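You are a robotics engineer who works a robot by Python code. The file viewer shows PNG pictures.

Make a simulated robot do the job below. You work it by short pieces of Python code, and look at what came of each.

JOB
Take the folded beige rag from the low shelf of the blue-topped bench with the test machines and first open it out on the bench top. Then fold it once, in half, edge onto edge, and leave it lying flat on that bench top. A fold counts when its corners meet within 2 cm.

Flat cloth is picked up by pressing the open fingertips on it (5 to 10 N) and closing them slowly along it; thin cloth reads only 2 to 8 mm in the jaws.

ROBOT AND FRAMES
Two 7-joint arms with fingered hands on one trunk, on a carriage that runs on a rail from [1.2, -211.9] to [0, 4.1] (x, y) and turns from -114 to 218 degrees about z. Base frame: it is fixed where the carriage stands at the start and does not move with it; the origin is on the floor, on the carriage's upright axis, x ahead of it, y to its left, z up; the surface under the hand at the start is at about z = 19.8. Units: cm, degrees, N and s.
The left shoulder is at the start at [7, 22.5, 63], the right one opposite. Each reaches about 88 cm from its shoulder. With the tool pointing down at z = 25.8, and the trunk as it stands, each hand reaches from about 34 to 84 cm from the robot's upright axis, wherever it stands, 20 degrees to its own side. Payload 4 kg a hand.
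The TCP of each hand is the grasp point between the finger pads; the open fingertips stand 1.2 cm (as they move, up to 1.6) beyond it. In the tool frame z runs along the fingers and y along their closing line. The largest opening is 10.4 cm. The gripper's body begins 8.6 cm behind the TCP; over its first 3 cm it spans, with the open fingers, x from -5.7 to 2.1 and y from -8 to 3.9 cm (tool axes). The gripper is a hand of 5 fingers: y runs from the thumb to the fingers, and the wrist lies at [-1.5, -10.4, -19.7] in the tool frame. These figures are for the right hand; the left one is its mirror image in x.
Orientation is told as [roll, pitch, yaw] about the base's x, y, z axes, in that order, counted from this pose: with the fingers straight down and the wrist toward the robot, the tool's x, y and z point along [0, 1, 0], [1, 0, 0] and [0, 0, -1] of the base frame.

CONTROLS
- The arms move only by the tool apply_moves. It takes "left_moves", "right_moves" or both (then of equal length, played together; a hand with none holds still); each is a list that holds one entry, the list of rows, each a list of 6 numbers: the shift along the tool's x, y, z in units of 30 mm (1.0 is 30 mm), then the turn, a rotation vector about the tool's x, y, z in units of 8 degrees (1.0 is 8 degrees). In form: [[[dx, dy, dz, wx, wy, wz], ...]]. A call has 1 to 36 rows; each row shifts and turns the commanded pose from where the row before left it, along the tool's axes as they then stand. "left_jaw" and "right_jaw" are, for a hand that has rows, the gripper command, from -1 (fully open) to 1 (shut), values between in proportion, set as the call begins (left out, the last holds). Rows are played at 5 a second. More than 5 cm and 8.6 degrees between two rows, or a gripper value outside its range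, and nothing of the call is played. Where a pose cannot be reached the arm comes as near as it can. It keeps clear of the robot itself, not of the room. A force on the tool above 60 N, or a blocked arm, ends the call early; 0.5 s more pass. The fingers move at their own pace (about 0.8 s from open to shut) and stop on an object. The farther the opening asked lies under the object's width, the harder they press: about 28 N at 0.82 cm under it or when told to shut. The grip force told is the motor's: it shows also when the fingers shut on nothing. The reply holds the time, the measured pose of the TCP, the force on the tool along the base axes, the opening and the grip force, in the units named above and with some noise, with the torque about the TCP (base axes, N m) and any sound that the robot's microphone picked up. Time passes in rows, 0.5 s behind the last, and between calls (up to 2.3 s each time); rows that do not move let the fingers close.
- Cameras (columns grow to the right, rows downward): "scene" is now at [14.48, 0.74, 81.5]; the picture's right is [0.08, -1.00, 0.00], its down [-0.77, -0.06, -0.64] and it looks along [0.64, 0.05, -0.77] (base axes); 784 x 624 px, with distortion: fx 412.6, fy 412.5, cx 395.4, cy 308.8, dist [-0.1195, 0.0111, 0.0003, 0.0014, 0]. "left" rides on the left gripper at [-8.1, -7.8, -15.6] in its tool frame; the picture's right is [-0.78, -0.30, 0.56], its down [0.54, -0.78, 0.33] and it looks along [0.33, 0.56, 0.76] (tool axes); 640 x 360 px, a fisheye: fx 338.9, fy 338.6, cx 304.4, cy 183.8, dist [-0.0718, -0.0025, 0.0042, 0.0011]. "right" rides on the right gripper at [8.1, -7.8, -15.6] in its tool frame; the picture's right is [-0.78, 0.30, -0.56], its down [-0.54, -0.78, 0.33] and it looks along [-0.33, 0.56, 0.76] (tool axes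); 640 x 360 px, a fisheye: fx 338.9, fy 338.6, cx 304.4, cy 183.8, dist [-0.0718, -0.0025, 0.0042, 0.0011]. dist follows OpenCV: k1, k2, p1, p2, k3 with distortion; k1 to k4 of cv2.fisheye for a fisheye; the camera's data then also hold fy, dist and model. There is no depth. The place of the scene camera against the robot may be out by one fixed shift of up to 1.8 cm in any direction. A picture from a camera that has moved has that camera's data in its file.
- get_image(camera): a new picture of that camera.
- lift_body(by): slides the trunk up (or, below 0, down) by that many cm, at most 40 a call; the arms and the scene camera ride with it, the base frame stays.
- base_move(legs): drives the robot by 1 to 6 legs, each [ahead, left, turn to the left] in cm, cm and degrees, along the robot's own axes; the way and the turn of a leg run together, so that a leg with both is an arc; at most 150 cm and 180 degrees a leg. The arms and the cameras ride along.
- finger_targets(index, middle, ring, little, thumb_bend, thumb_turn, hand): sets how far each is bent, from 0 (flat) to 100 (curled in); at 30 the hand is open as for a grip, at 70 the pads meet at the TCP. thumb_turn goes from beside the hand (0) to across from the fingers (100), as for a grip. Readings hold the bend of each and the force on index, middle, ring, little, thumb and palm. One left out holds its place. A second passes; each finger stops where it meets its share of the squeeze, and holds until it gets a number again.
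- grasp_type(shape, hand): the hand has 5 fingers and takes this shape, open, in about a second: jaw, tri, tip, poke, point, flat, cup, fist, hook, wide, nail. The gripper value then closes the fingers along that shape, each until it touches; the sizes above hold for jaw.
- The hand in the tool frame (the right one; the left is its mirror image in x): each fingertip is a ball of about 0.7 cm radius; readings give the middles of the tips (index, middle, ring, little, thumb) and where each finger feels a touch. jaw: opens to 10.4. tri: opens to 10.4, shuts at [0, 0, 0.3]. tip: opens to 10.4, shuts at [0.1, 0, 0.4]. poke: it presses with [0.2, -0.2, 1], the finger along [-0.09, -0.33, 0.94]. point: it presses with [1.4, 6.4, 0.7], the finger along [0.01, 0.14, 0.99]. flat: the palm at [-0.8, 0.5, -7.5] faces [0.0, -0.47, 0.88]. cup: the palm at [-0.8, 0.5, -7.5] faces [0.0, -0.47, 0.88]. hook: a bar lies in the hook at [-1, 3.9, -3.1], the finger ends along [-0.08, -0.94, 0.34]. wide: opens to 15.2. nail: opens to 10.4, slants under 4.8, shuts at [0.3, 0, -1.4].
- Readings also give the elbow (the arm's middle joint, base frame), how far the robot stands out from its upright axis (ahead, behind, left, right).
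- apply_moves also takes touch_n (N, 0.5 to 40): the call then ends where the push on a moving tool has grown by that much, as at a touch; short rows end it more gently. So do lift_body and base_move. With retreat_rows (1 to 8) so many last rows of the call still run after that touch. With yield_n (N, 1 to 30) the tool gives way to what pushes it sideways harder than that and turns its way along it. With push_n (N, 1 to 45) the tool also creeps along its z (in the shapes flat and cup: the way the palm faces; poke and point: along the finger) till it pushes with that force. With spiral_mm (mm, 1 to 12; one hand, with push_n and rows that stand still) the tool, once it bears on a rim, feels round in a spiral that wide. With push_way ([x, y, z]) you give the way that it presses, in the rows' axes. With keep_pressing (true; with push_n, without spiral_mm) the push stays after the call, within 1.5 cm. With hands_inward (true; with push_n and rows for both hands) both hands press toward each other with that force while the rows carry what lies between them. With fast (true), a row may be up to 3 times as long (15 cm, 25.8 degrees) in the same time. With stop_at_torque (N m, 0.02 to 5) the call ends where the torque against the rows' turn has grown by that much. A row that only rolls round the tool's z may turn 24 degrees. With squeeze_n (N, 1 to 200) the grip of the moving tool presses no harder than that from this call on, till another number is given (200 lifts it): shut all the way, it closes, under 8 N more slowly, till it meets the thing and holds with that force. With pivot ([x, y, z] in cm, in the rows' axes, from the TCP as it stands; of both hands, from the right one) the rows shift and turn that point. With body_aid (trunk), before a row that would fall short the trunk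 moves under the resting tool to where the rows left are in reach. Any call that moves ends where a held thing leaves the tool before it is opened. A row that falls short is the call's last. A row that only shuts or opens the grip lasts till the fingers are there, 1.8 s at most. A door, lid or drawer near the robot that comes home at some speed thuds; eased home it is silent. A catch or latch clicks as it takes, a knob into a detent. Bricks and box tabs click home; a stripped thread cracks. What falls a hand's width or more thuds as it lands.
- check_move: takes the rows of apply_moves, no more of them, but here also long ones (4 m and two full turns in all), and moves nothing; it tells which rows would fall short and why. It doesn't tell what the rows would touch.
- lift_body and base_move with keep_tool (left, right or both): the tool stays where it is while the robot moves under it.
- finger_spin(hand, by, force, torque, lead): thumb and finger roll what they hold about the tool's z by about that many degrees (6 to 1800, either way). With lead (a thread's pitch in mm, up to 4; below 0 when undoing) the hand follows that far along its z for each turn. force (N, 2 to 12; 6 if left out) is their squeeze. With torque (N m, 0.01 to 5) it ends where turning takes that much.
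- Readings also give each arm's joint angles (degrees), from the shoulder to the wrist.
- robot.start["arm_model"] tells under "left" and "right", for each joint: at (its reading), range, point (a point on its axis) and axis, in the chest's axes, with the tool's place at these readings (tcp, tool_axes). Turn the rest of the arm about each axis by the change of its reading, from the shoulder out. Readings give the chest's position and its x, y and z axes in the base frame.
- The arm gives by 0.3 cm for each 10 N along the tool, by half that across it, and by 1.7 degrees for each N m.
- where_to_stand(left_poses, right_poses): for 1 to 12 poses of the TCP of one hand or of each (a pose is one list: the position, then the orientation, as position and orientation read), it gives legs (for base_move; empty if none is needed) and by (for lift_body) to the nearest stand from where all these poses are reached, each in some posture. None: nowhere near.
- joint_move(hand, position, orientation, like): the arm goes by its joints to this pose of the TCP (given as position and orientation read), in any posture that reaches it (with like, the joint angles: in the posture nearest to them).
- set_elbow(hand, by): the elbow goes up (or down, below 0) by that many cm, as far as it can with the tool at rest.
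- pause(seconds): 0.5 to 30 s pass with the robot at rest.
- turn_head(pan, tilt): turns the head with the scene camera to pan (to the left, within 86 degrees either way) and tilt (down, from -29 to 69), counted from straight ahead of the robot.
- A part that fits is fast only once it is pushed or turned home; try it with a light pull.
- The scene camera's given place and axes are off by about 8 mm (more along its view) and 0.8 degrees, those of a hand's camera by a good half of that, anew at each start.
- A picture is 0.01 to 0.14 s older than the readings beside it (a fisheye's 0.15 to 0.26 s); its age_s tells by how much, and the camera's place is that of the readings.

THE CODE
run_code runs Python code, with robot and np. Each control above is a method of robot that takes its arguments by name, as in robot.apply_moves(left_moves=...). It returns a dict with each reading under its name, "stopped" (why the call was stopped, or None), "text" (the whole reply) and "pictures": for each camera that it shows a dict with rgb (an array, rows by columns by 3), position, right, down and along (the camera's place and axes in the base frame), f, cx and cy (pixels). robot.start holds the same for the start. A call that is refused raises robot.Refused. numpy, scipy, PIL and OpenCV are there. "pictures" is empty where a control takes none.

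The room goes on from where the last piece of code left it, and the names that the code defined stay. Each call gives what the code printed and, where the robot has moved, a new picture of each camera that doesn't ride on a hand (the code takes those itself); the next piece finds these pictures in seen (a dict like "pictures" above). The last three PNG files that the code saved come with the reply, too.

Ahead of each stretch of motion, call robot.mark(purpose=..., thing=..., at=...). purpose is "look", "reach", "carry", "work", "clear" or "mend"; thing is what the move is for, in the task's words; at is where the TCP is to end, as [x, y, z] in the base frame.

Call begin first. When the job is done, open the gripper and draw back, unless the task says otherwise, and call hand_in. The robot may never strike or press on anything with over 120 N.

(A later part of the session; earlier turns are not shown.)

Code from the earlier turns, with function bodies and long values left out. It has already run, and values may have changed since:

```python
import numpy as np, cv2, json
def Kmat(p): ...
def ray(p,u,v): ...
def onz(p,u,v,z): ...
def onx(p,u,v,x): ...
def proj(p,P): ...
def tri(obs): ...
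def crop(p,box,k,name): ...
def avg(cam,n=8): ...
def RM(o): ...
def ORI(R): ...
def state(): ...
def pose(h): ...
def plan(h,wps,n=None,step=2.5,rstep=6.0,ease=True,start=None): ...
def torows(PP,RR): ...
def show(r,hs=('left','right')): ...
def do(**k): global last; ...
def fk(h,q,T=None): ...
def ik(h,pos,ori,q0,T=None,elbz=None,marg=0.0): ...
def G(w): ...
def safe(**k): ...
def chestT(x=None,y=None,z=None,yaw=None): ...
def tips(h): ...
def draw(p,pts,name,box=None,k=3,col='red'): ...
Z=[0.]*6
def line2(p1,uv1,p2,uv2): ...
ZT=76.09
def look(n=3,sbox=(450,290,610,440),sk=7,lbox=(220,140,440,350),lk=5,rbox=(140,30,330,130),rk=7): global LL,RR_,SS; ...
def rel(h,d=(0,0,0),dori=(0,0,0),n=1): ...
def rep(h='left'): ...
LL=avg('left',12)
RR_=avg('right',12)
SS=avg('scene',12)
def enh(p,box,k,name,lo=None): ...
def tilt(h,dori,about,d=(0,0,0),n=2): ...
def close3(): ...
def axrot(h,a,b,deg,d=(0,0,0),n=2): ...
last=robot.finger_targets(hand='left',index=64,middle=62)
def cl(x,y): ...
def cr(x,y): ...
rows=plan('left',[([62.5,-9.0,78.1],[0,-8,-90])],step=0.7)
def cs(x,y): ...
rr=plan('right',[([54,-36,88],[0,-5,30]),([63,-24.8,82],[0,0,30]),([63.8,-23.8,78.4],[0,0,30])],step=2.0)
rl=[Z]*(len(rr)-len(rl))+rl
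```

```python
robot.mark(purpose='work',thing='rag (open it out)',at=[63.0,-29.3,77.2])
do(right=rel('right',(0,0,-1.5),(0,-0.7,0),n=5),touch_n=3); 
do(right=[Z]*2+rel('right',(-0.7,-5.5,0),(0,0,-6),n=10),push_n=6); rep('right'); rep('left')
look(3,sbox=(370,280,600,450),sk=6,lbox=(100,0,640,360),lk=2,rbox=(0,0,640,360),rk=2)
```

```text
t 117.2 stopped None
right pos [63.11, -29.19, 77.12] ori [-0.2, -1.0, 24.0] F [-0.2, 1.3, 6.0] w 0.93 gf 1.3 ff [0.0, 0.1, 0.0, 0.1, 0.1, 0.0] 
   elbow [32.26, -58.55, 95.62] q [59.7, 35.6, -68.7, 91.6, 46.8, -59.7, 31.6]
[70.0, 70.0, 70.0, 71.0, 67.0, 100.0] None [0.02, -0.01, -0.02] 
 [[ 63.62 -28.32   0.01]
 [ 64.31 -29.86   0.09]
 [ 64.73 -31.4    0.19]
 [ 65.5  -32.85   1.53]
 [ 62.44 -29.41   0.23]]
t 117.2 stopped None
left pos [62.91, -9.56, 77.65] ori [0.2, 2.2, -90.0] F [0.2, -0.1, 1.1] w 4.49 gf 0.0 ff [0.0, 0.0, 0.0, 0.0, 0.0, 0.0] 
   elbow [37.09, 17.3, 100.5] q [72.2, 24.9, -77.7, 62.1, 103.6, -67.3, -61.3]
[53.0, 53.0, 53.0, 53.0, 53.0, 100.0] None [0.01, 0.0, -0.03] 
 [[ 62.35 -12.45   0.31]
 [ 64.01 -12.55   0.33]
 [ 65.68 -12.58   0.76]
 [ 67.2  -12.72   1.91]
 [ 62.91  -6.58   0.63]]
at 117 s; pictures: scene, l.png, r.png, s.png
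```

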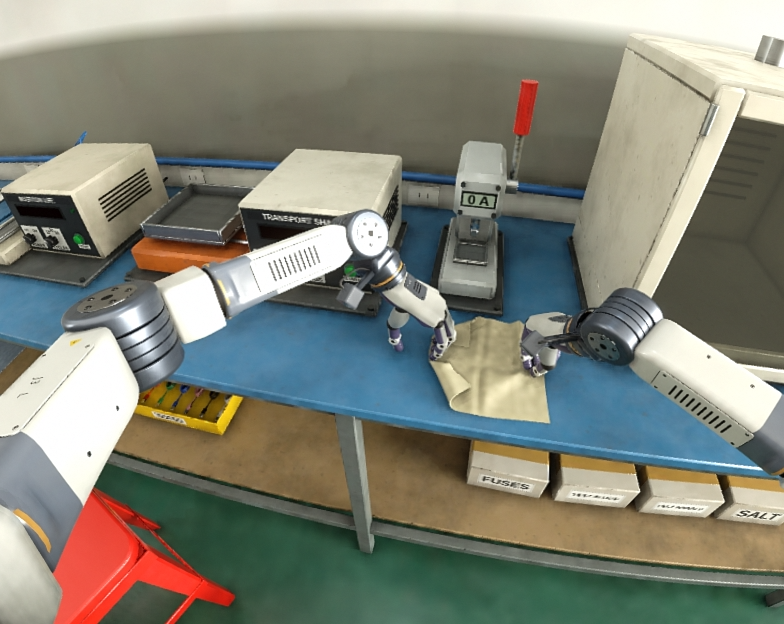

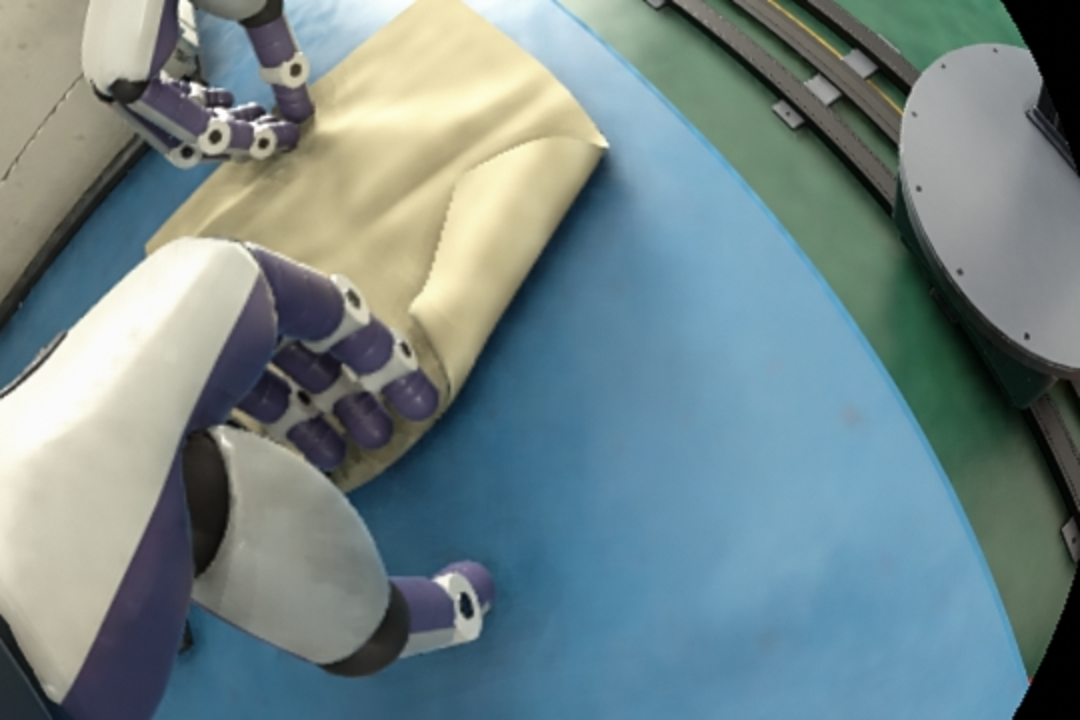

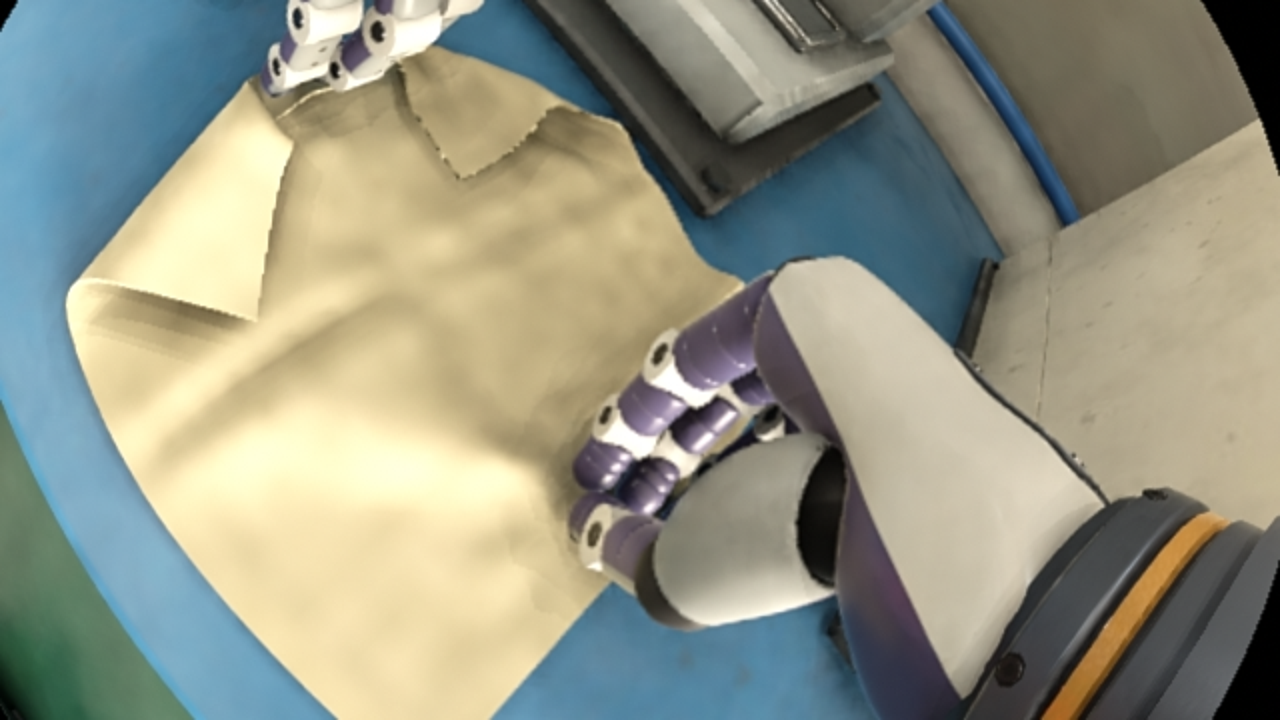

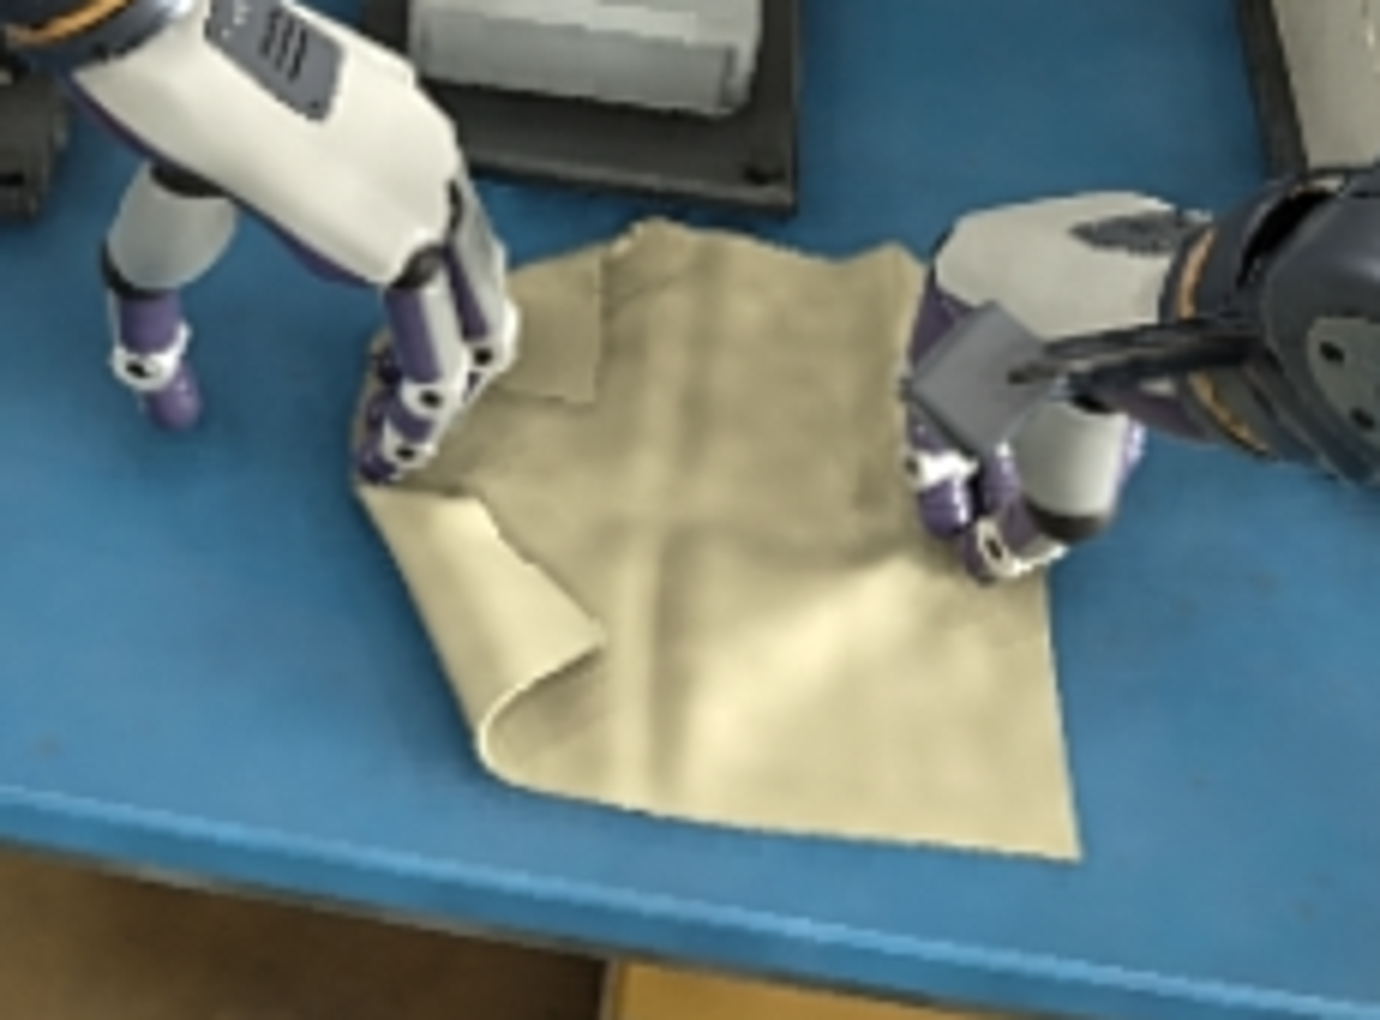

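```python
robot.mark(purpose='work',thing='rag (open it out)',at=[62.9,-5.8,77.6])
p=np.array(last['left_position'])
rows=plan('left',[(p+[0,1.2,-0.1],None),(p+[0,3.8,-0.1],None)],step=0.7)
do(left=rows); rep('left'); show(last,['right'])
look(3,sbox=(370,280,600,450),sk=6,lbox=(100,0,640,360),lk=2,rbox=(0,0,640,360),rk=2)
```

```text
t 119.4 stopped None
left pos [62.8, -5.74, 77.65] ori [0.2, 2.2, -90.0] F [0.5, -0.2, 0.4] w 4.49 gf 0.1 ff [0.1, 0.0, 0.0, 0.0, 0.0, 0.0] 
   elbow [36.73, 19.45, 100.25] q [71.2, 28.7, -76.0, 62.5, 104.3, -69.2, -64.6]
[53.0, 53.0, 53.0, 53.0, 53.0, 100.0] None [0.0, -0.01, -0.02] 
 [[62.24 -8.63  0.31]
 [63.9  -8.73  0.33]
 [65.57 -8.76  0.76]
 [67.09 -8.9   1.91]
 [62.8  -2.76  0.63]]
t 119.4 stopped None
right pos [63.13, -29.22, 77.16] ori [-0.3, -1.0, 24.0] F [-0.9, 0.7, 6.1] w 0.91 gf 1.0 ff [0.1, 0.0, 0.0, 0.0, 0.1, 0.0] 
   elbow [32.26, -58.55, 95.62] q [59.7, 35.6, -68.7, 91.6, 46.9, -59.7, 31.6]
at 119 s; pictures: scene, l.png, r.png, s.png
```

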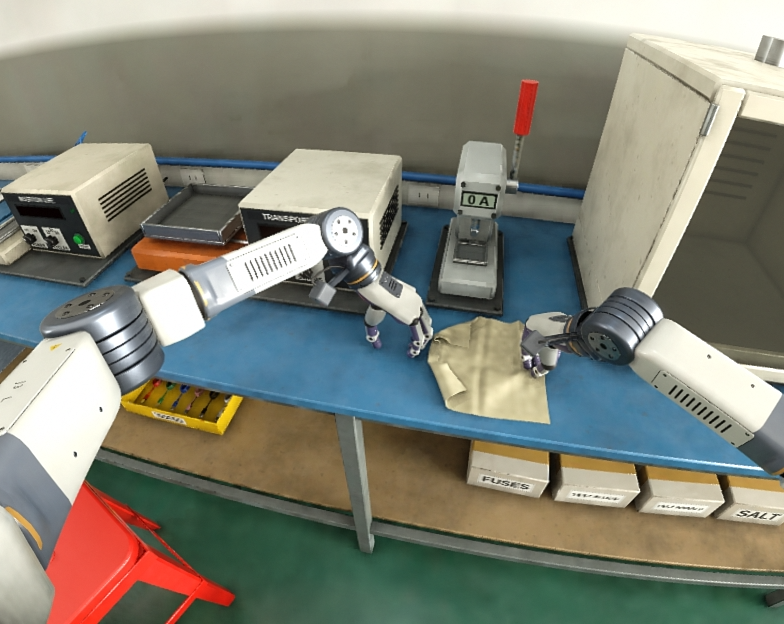

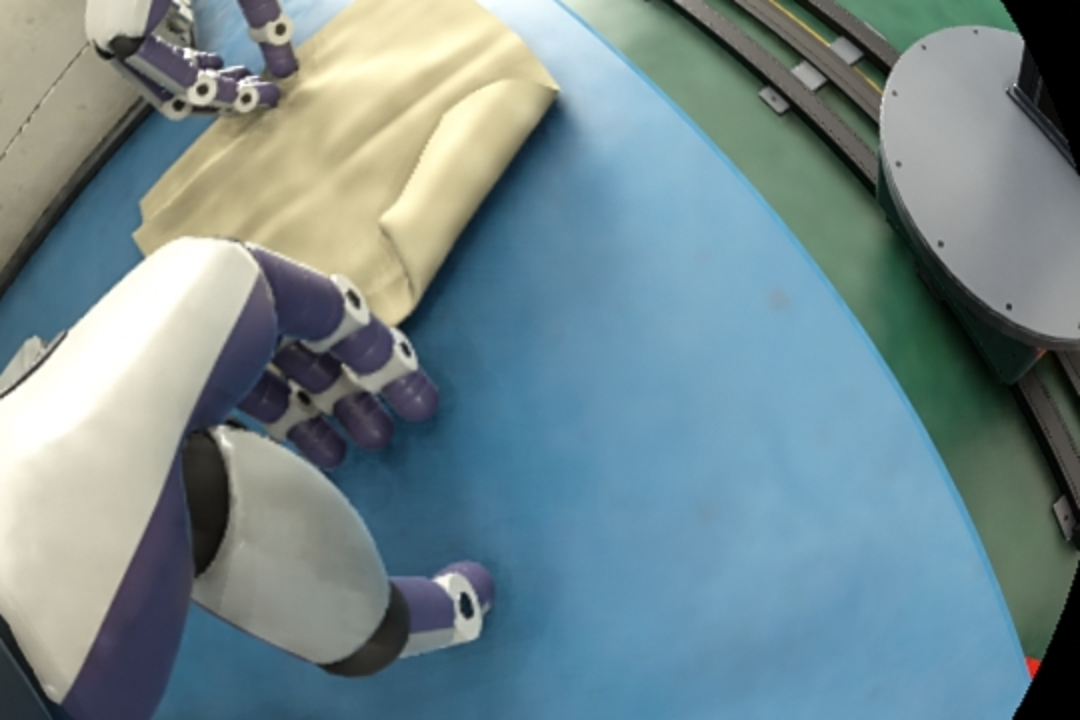

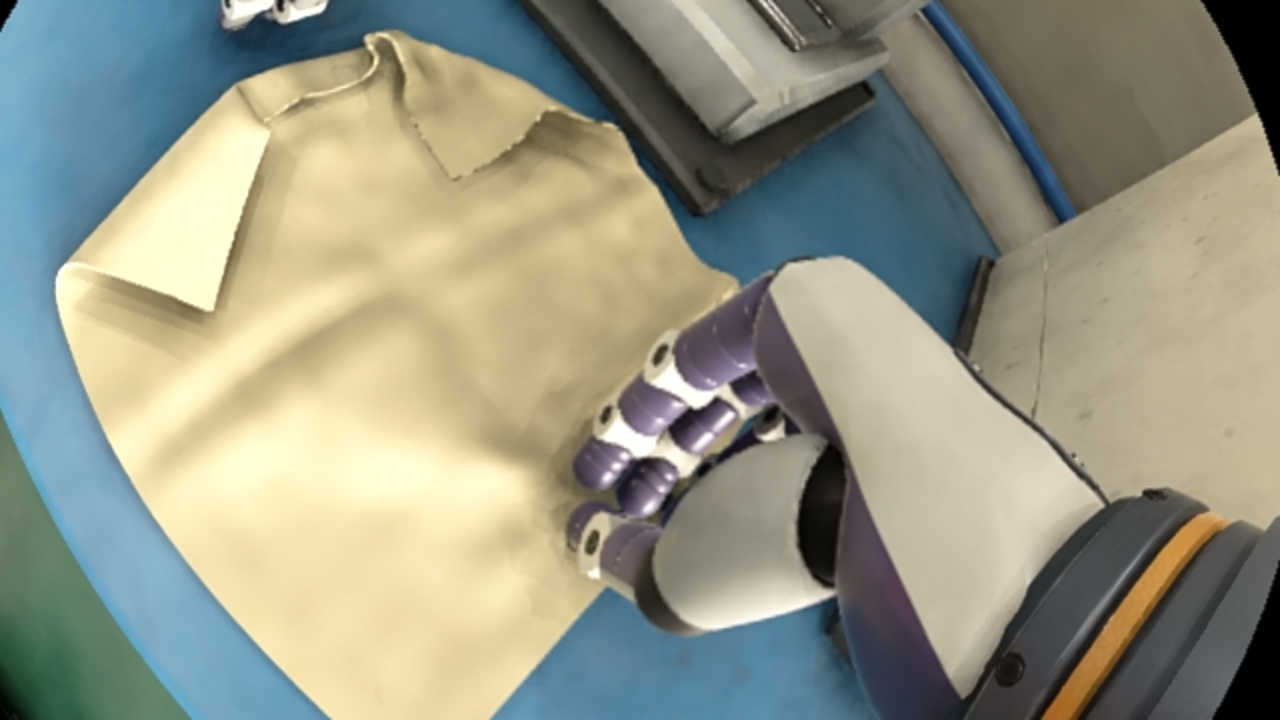

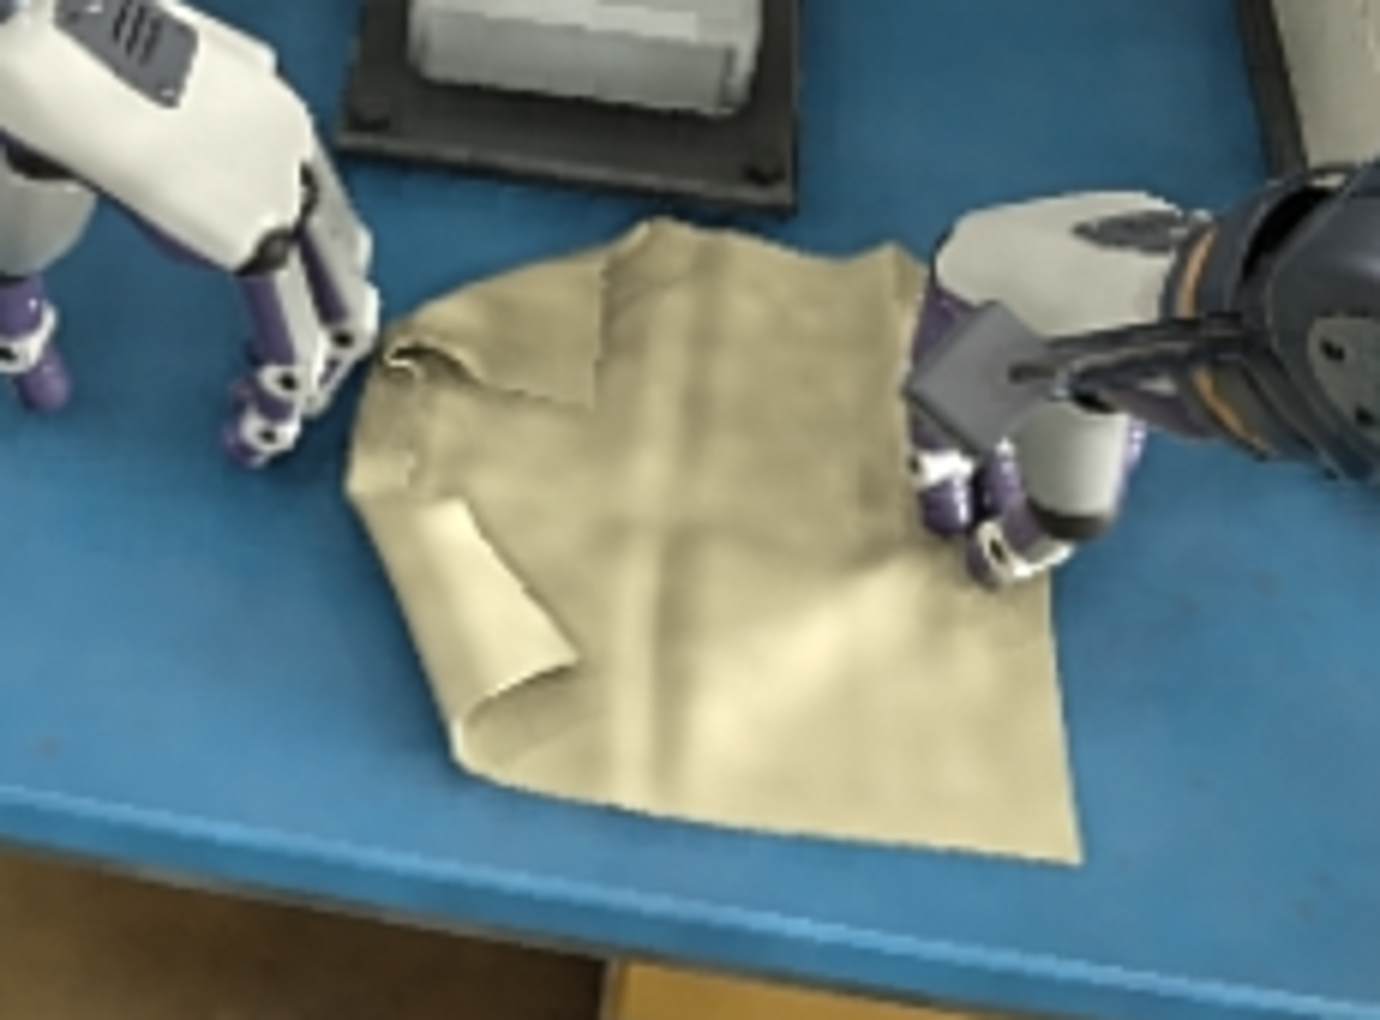

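```python
def cs(x,y): return (370+x/6-.5,280+y/6-.5)
def cl(x,y): return (100+x/2-.5,y/2-.5)
def cr(x,y): return (x/2-.5,y/2-.5)
print('near tip',tri([(SS,*cs(578,660)),(RR_,*cr(212,311)),(LL,*cl(445,115))]))
print('near kink',tri([(SS,*cs(463,503)),(RR_,*cr(268,127)),(LL,*cl(380,218))]))
print('near loop end',tri([(SS,*cs(458,735)),(RR_,*cr(62,268)),(LL,*cl(555,88))]))
print('hem near',tri([(SS,*cs(347,490)),(RR_,*cr(235,85)),(LL,*cl(415,305))]))
print('far tip',tri([(SS,*cs(592,408)),(RR_,*cr(455,180))]))
print('far loop end',tri([(SS,*cs(606,262)),(RR_,*cr(543,112))]),tri([(SS,*cs(655,220)),(RR_,*cr(618,127))]))
print('far kink',tri([(SS,*cs(388,352)),(RR_,*cr(368,37))]))
print('near right',onz(SS,*cs(1082,865),ZT+.1),'crease',onz(SS,*cs(650,812),ZT+.2),onz(SS,*cs(720,232),ZT+.2))
```

```text
near tip (array([ 56.77, -18.63,  76.3 ]), [0.31, 0.33, 0.22])
near kink (array([ 60.47, -14.9 ,  77.59]), [0.23, 0.26, 0.17])
near loop end (array([ 53.13, -15.62,  77.01]), [0.13, 0.45, 0.42])
hem near (array([ 61.05, -11.77,  76.41]), [0.37, 0.28, 0.22])
far tip (array([ 67.58, -18.01,  74.57]), [0.06, 0.06])
far loop end (array([ 70.84, -17.8 ,  77.28]), [0.16, 0.16]) (array([ 74.02, -19.29,  76.82]), [0.16, 0.16])
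far kink (array([ 66.77, -11.78,  76.4 ]), [0.01, 0.01])
near right [ 52.79 -31.43  76.19] crease [ 52.24 -20.55  76.29] [ 74.25 -21.32  76.29]
at 119 s; pictures: none, as the robot has not moved
```

```python
def tcp_for(h,ori,tip_tool,tip_world): return np.array(tip_world,float)-RM(ori)@np.array(tip_tool,float)
o=[0,3,-53]; it=[-0.6,2.9,0.45]
st=tcp_for('left',o,it,[60.3,-19.3,ZT+0.7+0.22]); print(st)
robot.mark(purpose='reach',thing='near corner of the rag',at=list(map(float,st)))
last=robot.finger_targets(hand='left',thumb_bend=25)
rows=plan('left',[([62.5,-6.5,81.3],[0,3,-82]),([60.5,-13,82],[0,3,-62]),(st+[0,0,2.2],o),(st,o)],step=1.6)
if safe(left=rows):
    rep('left'); show(last,['right'])
    look(3,sbox=(370,280,600,450),sk=6,lbox=(160,60,560,360),lk=3,rbox=(0,0,640,360),rk=2)
```

```text
[ 59.05 -16.64  77.61]
t 123.5 stopped None
left pos [59.02, -16.66, 77.59] ori [0.0, 3.0, -52.8] F [0.1, 0.1, 0.5] w 7.76 gf 0.1 ff [0.0, 0.1, 0.1, 0.1, 0.1, 0.0] 
   elbow [37.15, 17.91, 101.24] q [74.2, 26.9, -87.5, 86.8, 71.0, -50.9, 9.4]
[53.0, 53.0, 53.0, 53.0, 30.0, 100.0] None [0.01, -0.03, 0.0] 
 [[ 60.32 -19.29   0.21]
 [ 61.7  -18.37   0.22]
 [ 63.   -17.54   0.6 ]
 [ 64.36 -16.6    1.8 ]
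 [ 55.69 -11.4    1.05]]
t 123.5 stopped None
right pos [63.13, -29.23, 77.17] ori [-0.3, -1.0, 24.0] F [0.5, 0.2, 6.0] w 0.91 gf 0.4 ff [0.0, 0.0, 0.0, 0.1, 0.1, 0.0] 
   elbow [32.26, -58.55, 95.62] q [59.7, 35.6, -68.7, 91.6, 46.8, -59.7, 31.6]
at 124 s; pictures: scene, l.png, r.png, s.png
```

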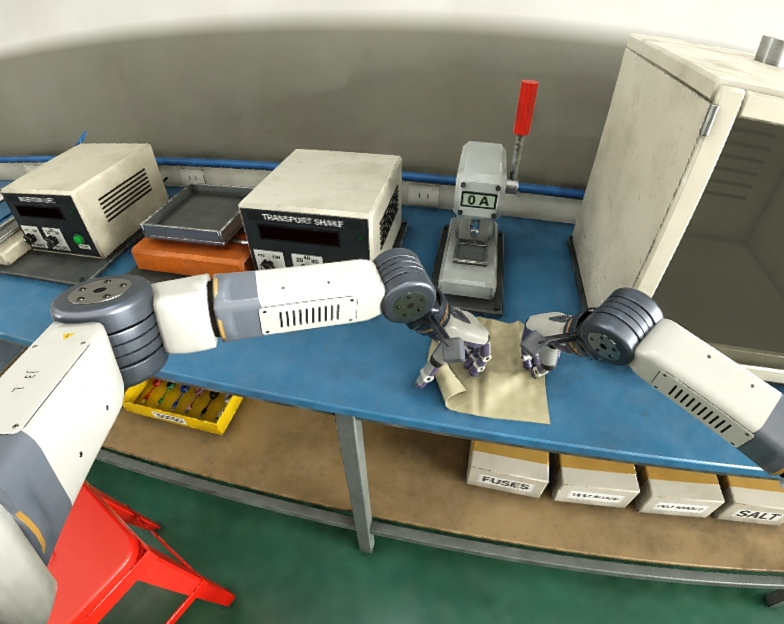

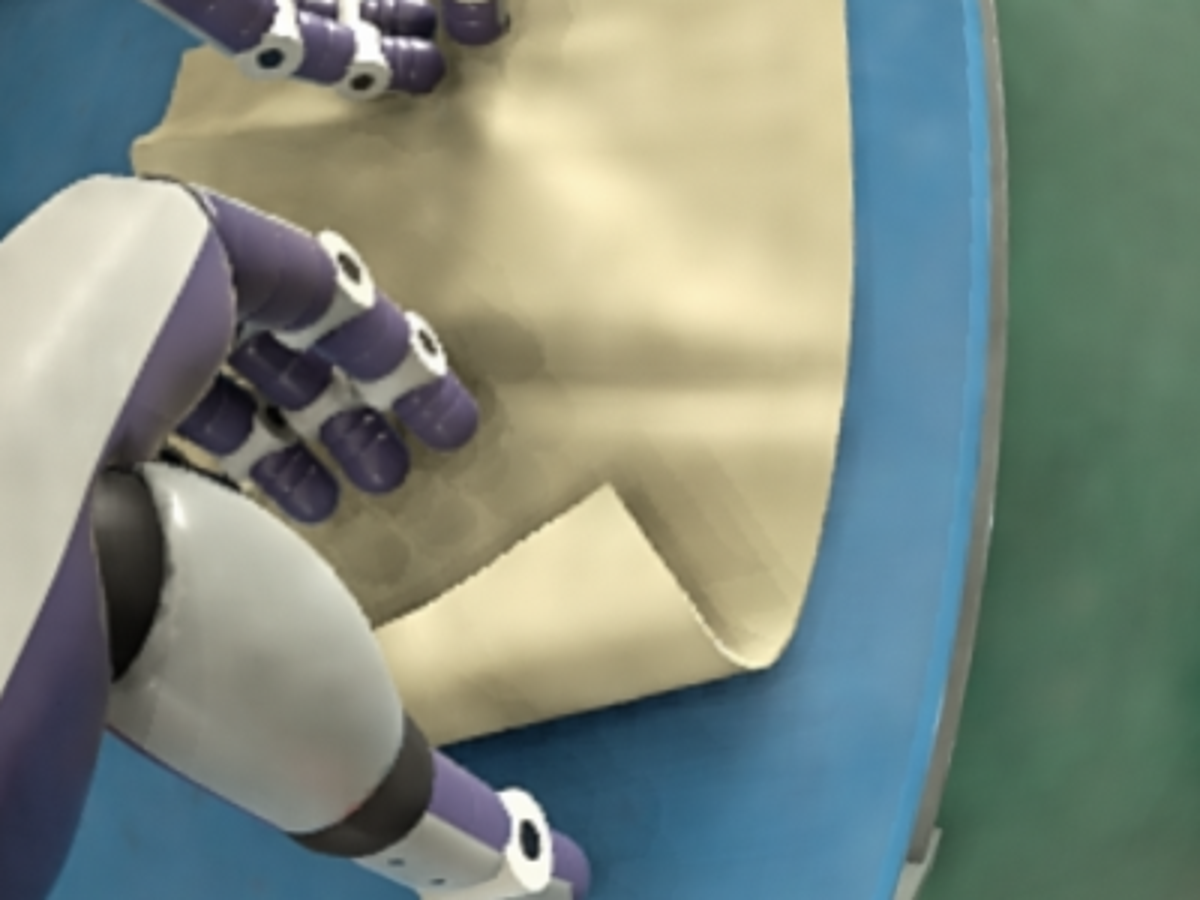

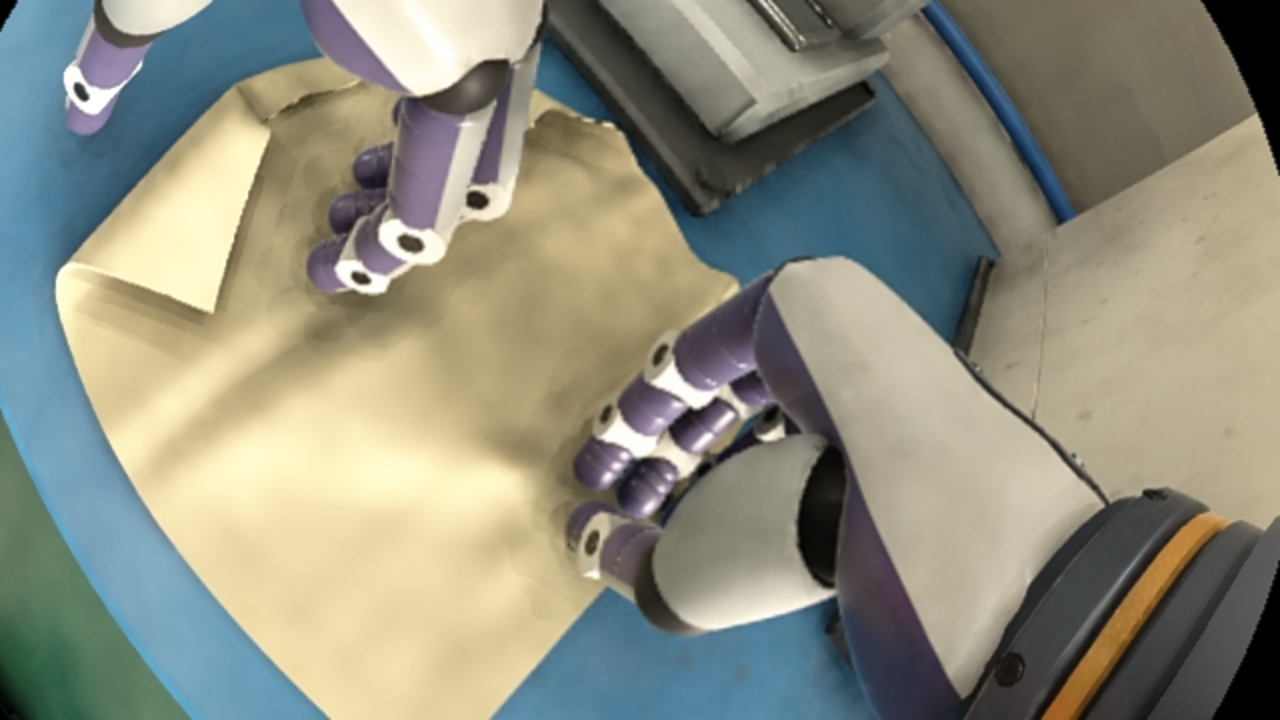

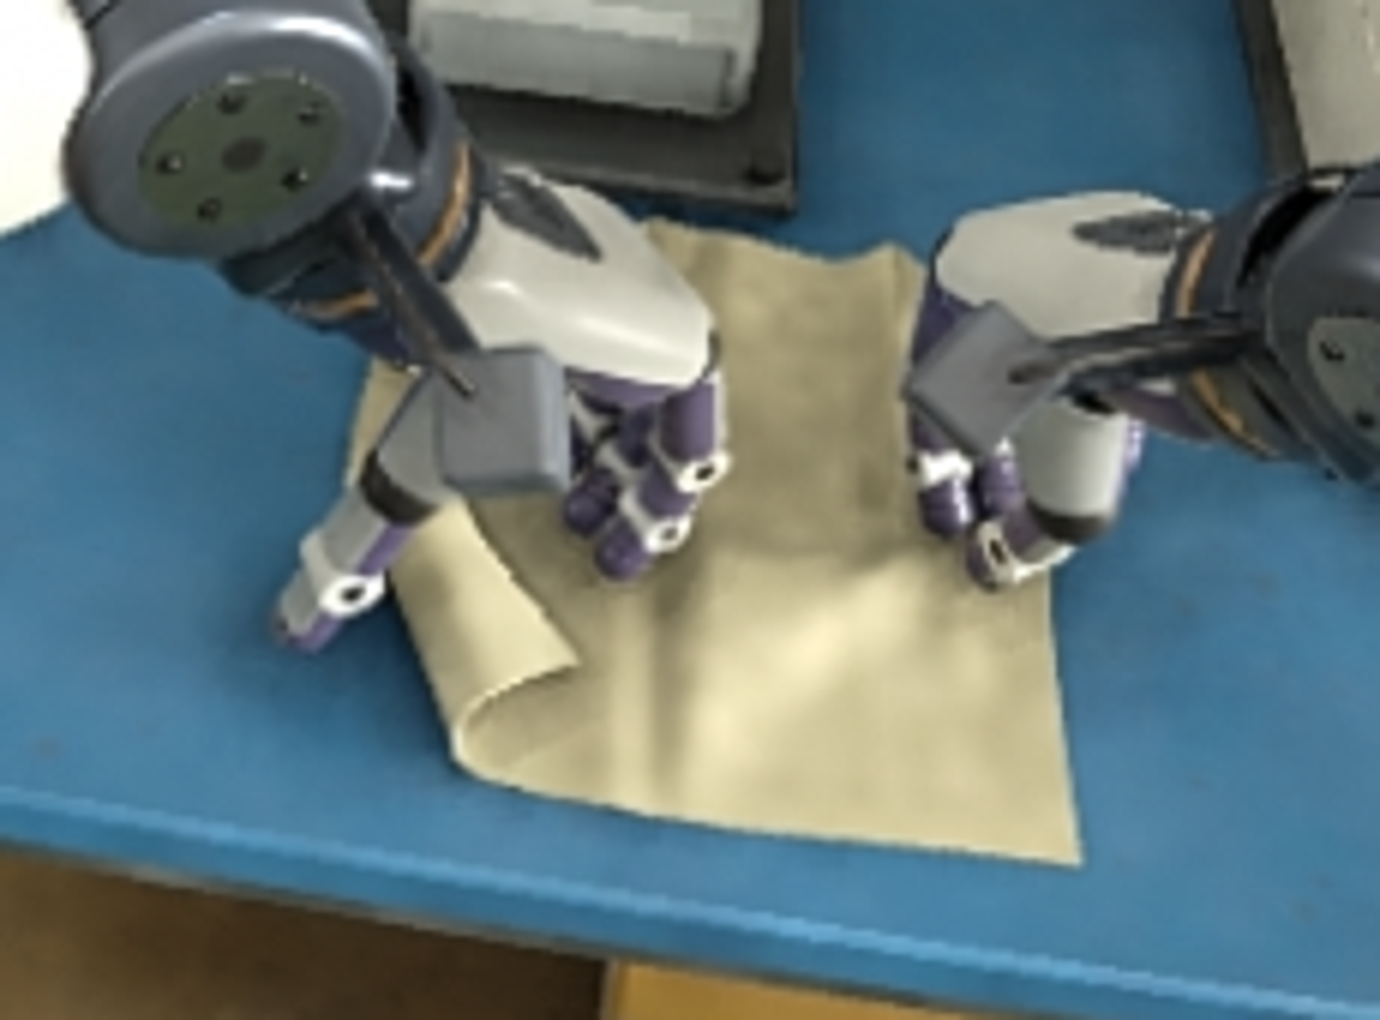

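```python
look(4,sbox=(370,280,600,450),sk=6,lbox=(160,60,560,360),lk=3,rbox=(0,0,640,360),rk=2)
rep('left'); rep('right')
import inspect
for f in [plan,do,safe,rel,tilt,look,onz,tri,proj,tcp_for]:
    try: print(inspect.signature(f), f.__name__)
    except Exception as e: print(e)
```

```text
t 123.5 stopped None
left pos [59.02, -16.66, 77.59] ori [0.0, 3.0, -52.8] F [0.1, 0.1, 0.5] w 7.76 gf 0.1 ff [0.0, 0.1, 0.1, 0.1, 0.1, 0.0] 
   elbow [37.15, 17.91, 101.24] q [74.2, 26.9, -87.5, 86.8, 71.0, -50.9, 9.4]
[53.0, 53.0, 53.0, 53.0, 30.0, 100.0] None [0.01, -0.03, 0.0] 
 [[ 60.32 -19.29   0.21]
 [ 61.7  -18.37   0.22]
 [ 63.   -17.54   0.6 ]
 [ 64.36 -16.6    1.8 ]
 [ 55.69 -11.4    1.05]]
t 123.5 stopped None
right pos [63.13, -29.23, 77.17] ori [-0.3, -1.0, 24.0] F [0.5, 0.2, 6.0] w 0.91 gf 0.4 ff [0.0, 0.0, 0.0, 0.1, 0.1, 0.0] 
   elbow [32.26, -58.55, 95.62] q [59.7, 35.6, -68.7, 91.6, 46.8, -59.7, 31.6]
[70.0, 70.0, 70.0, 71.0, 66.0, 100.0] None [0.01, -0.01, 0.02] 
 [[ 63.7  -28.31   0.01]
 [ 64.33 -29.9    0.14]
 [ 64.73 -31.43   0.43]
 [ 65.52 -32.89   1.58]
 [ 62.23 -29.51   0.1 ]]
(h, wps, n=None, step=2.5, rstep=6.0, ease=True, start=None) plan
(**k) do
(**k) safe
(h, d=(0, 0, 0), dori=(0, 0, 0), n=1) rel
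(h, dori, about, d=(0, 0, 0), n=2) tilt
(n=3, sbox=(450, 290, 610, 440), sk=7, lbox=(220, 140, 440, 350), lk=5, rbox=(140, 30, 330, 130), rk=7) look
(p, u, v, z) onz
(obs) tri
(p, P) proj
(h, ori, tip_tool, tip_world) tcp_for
at 124 s; pictures: l.png, r.png, s.png
```

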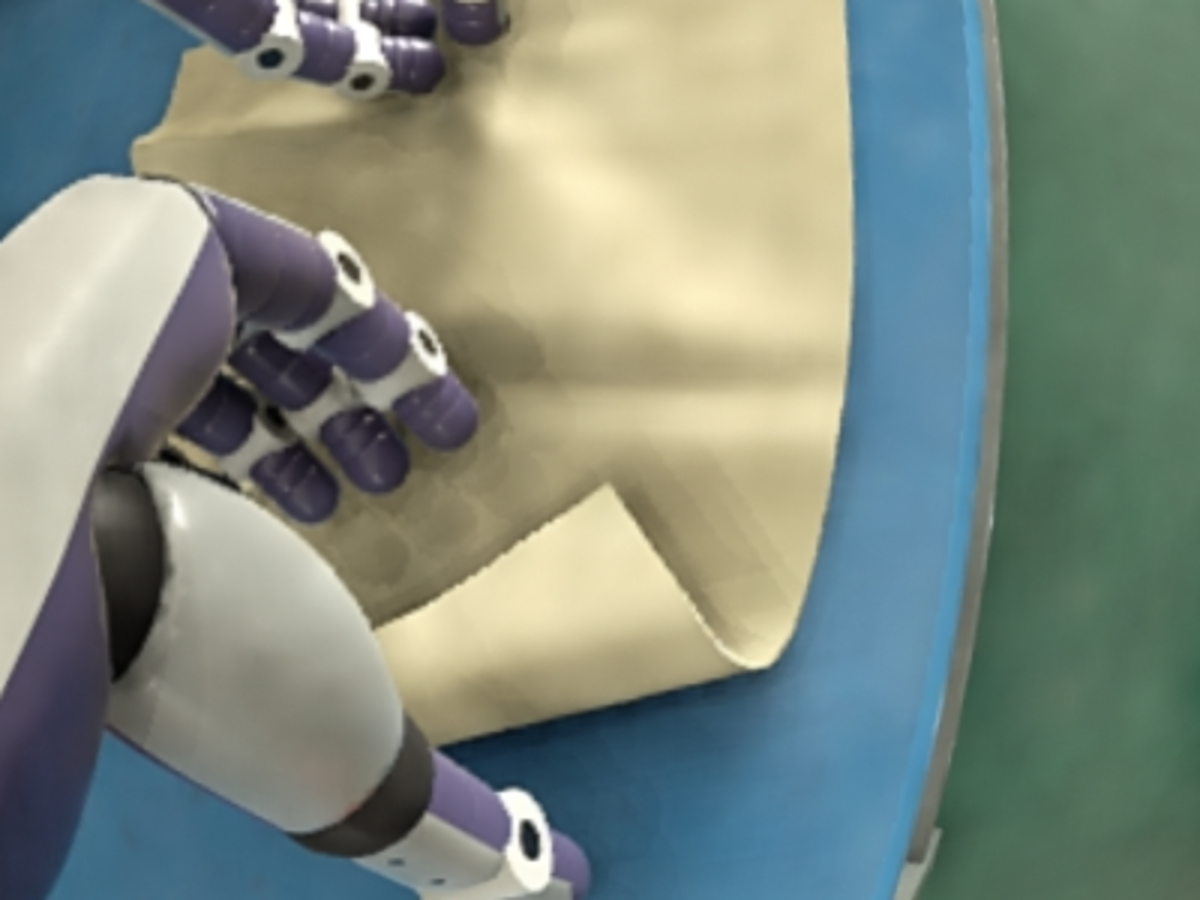

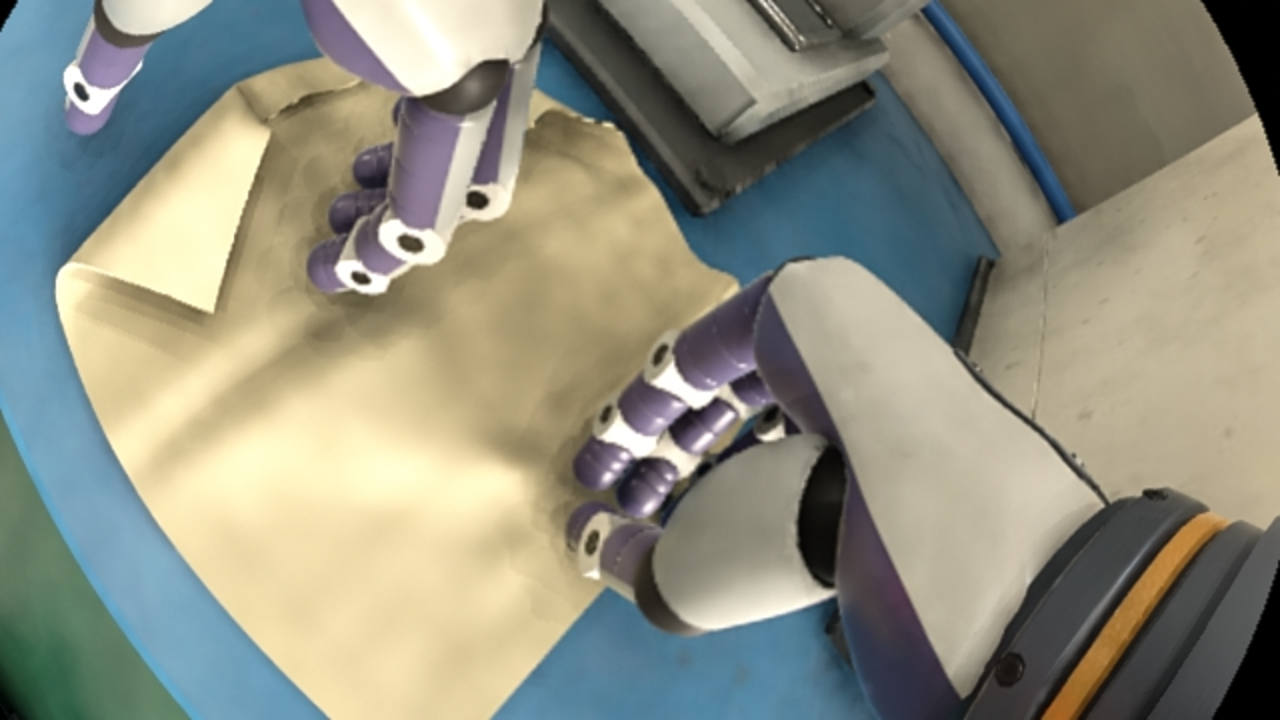

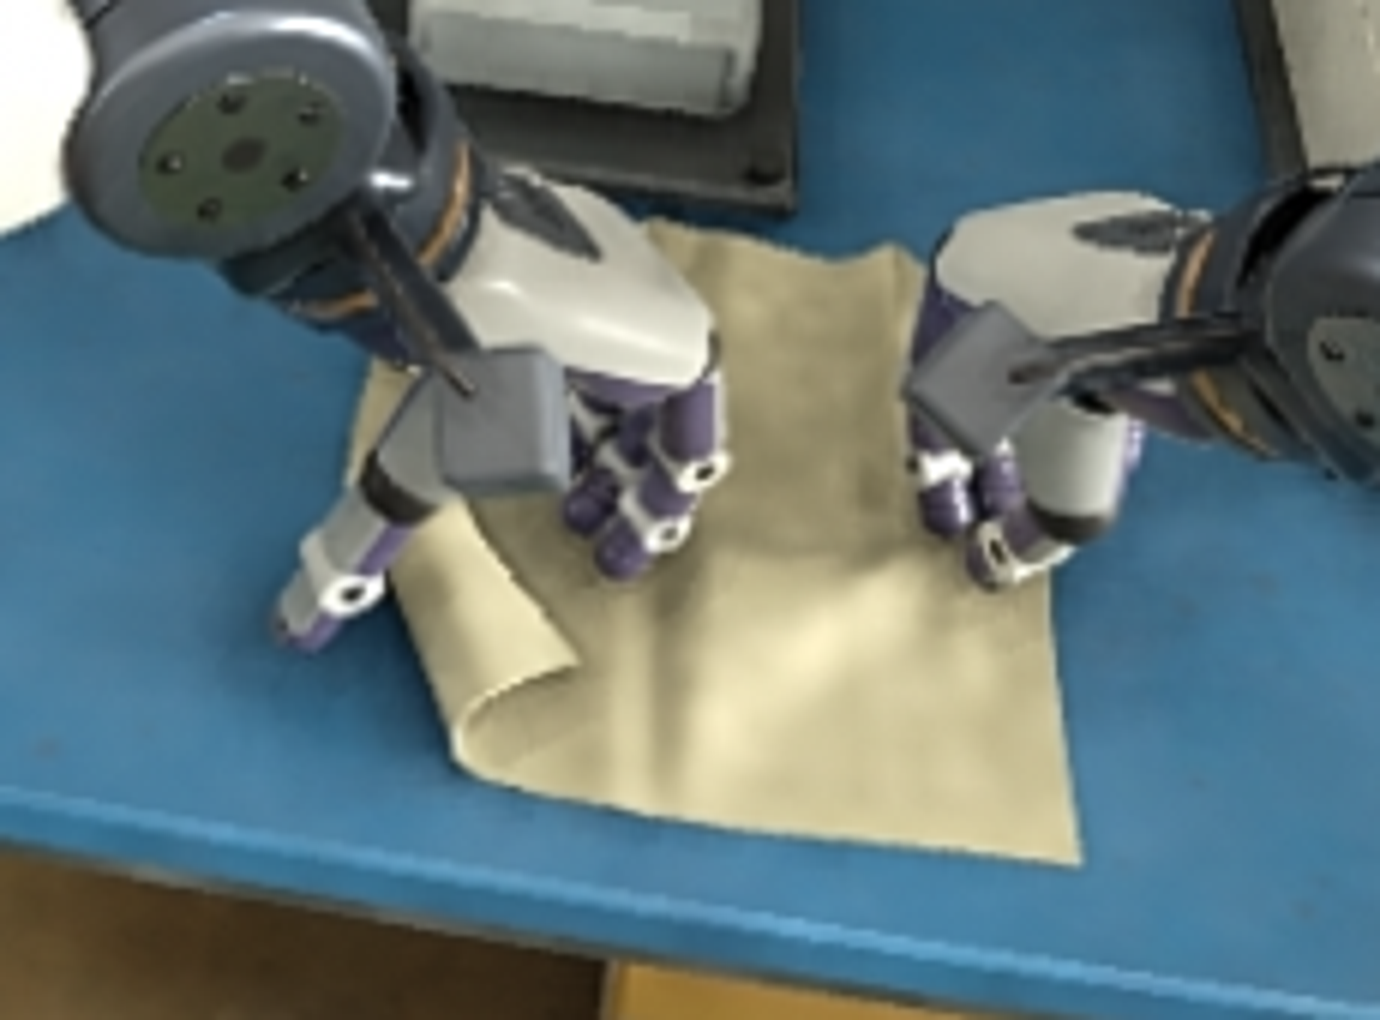

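```python
p,o=pose('left')[:2] if isinstance(pose('left'),tuple) else (None,None)
print(pose('left'))
import inspect
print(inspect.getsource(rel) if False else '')
d=np.array([-0.6,0.8,0])*5.0
robot.mark(purpose='work',thing='near corner of the rag',at=[float(x) for x in np.array([59.02,-16.66,77.59])+np.array([-0.6,0.8,0])*10.5])
rows=rel('left',d=d,n=6)
print(np.round(rows,2))
do(left=rows)
look(3,sbox=(370,280,600,450),sk=6,lbox=(160,60,560,360),lk=3,rbox=(0,0,640,360),rk=2)
rep('left')
```

```text
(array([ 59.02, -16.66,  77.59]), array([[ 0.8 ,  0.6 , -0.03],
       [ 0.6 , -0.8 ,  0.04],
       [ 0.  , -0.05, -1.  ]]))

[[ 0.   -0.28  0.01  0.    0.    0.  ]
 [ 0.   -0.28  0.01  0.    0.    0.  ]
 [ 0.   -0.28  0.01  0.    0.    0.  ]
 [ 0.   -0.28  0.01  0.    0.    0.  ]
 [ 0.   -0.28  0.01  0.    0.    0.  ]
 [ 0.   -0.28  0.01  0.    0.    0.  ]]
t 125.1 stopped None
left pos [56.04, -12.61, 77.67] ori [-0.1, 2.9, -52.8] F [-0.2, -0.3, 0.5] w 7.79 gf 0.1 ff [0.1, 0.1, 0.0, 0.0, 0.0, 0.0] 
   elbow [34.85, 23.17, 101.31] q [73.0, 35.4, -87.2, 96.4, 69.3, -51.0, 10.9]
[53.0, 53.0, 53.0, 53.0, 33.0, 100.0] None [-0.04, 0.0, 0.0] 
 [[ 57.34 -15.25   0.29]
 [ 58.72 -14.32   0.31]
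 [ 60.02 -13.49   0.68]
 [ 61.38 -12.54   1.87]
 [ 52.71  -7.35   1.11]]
at 125 s; pictures: scene, l.png, r.png, s.png
```

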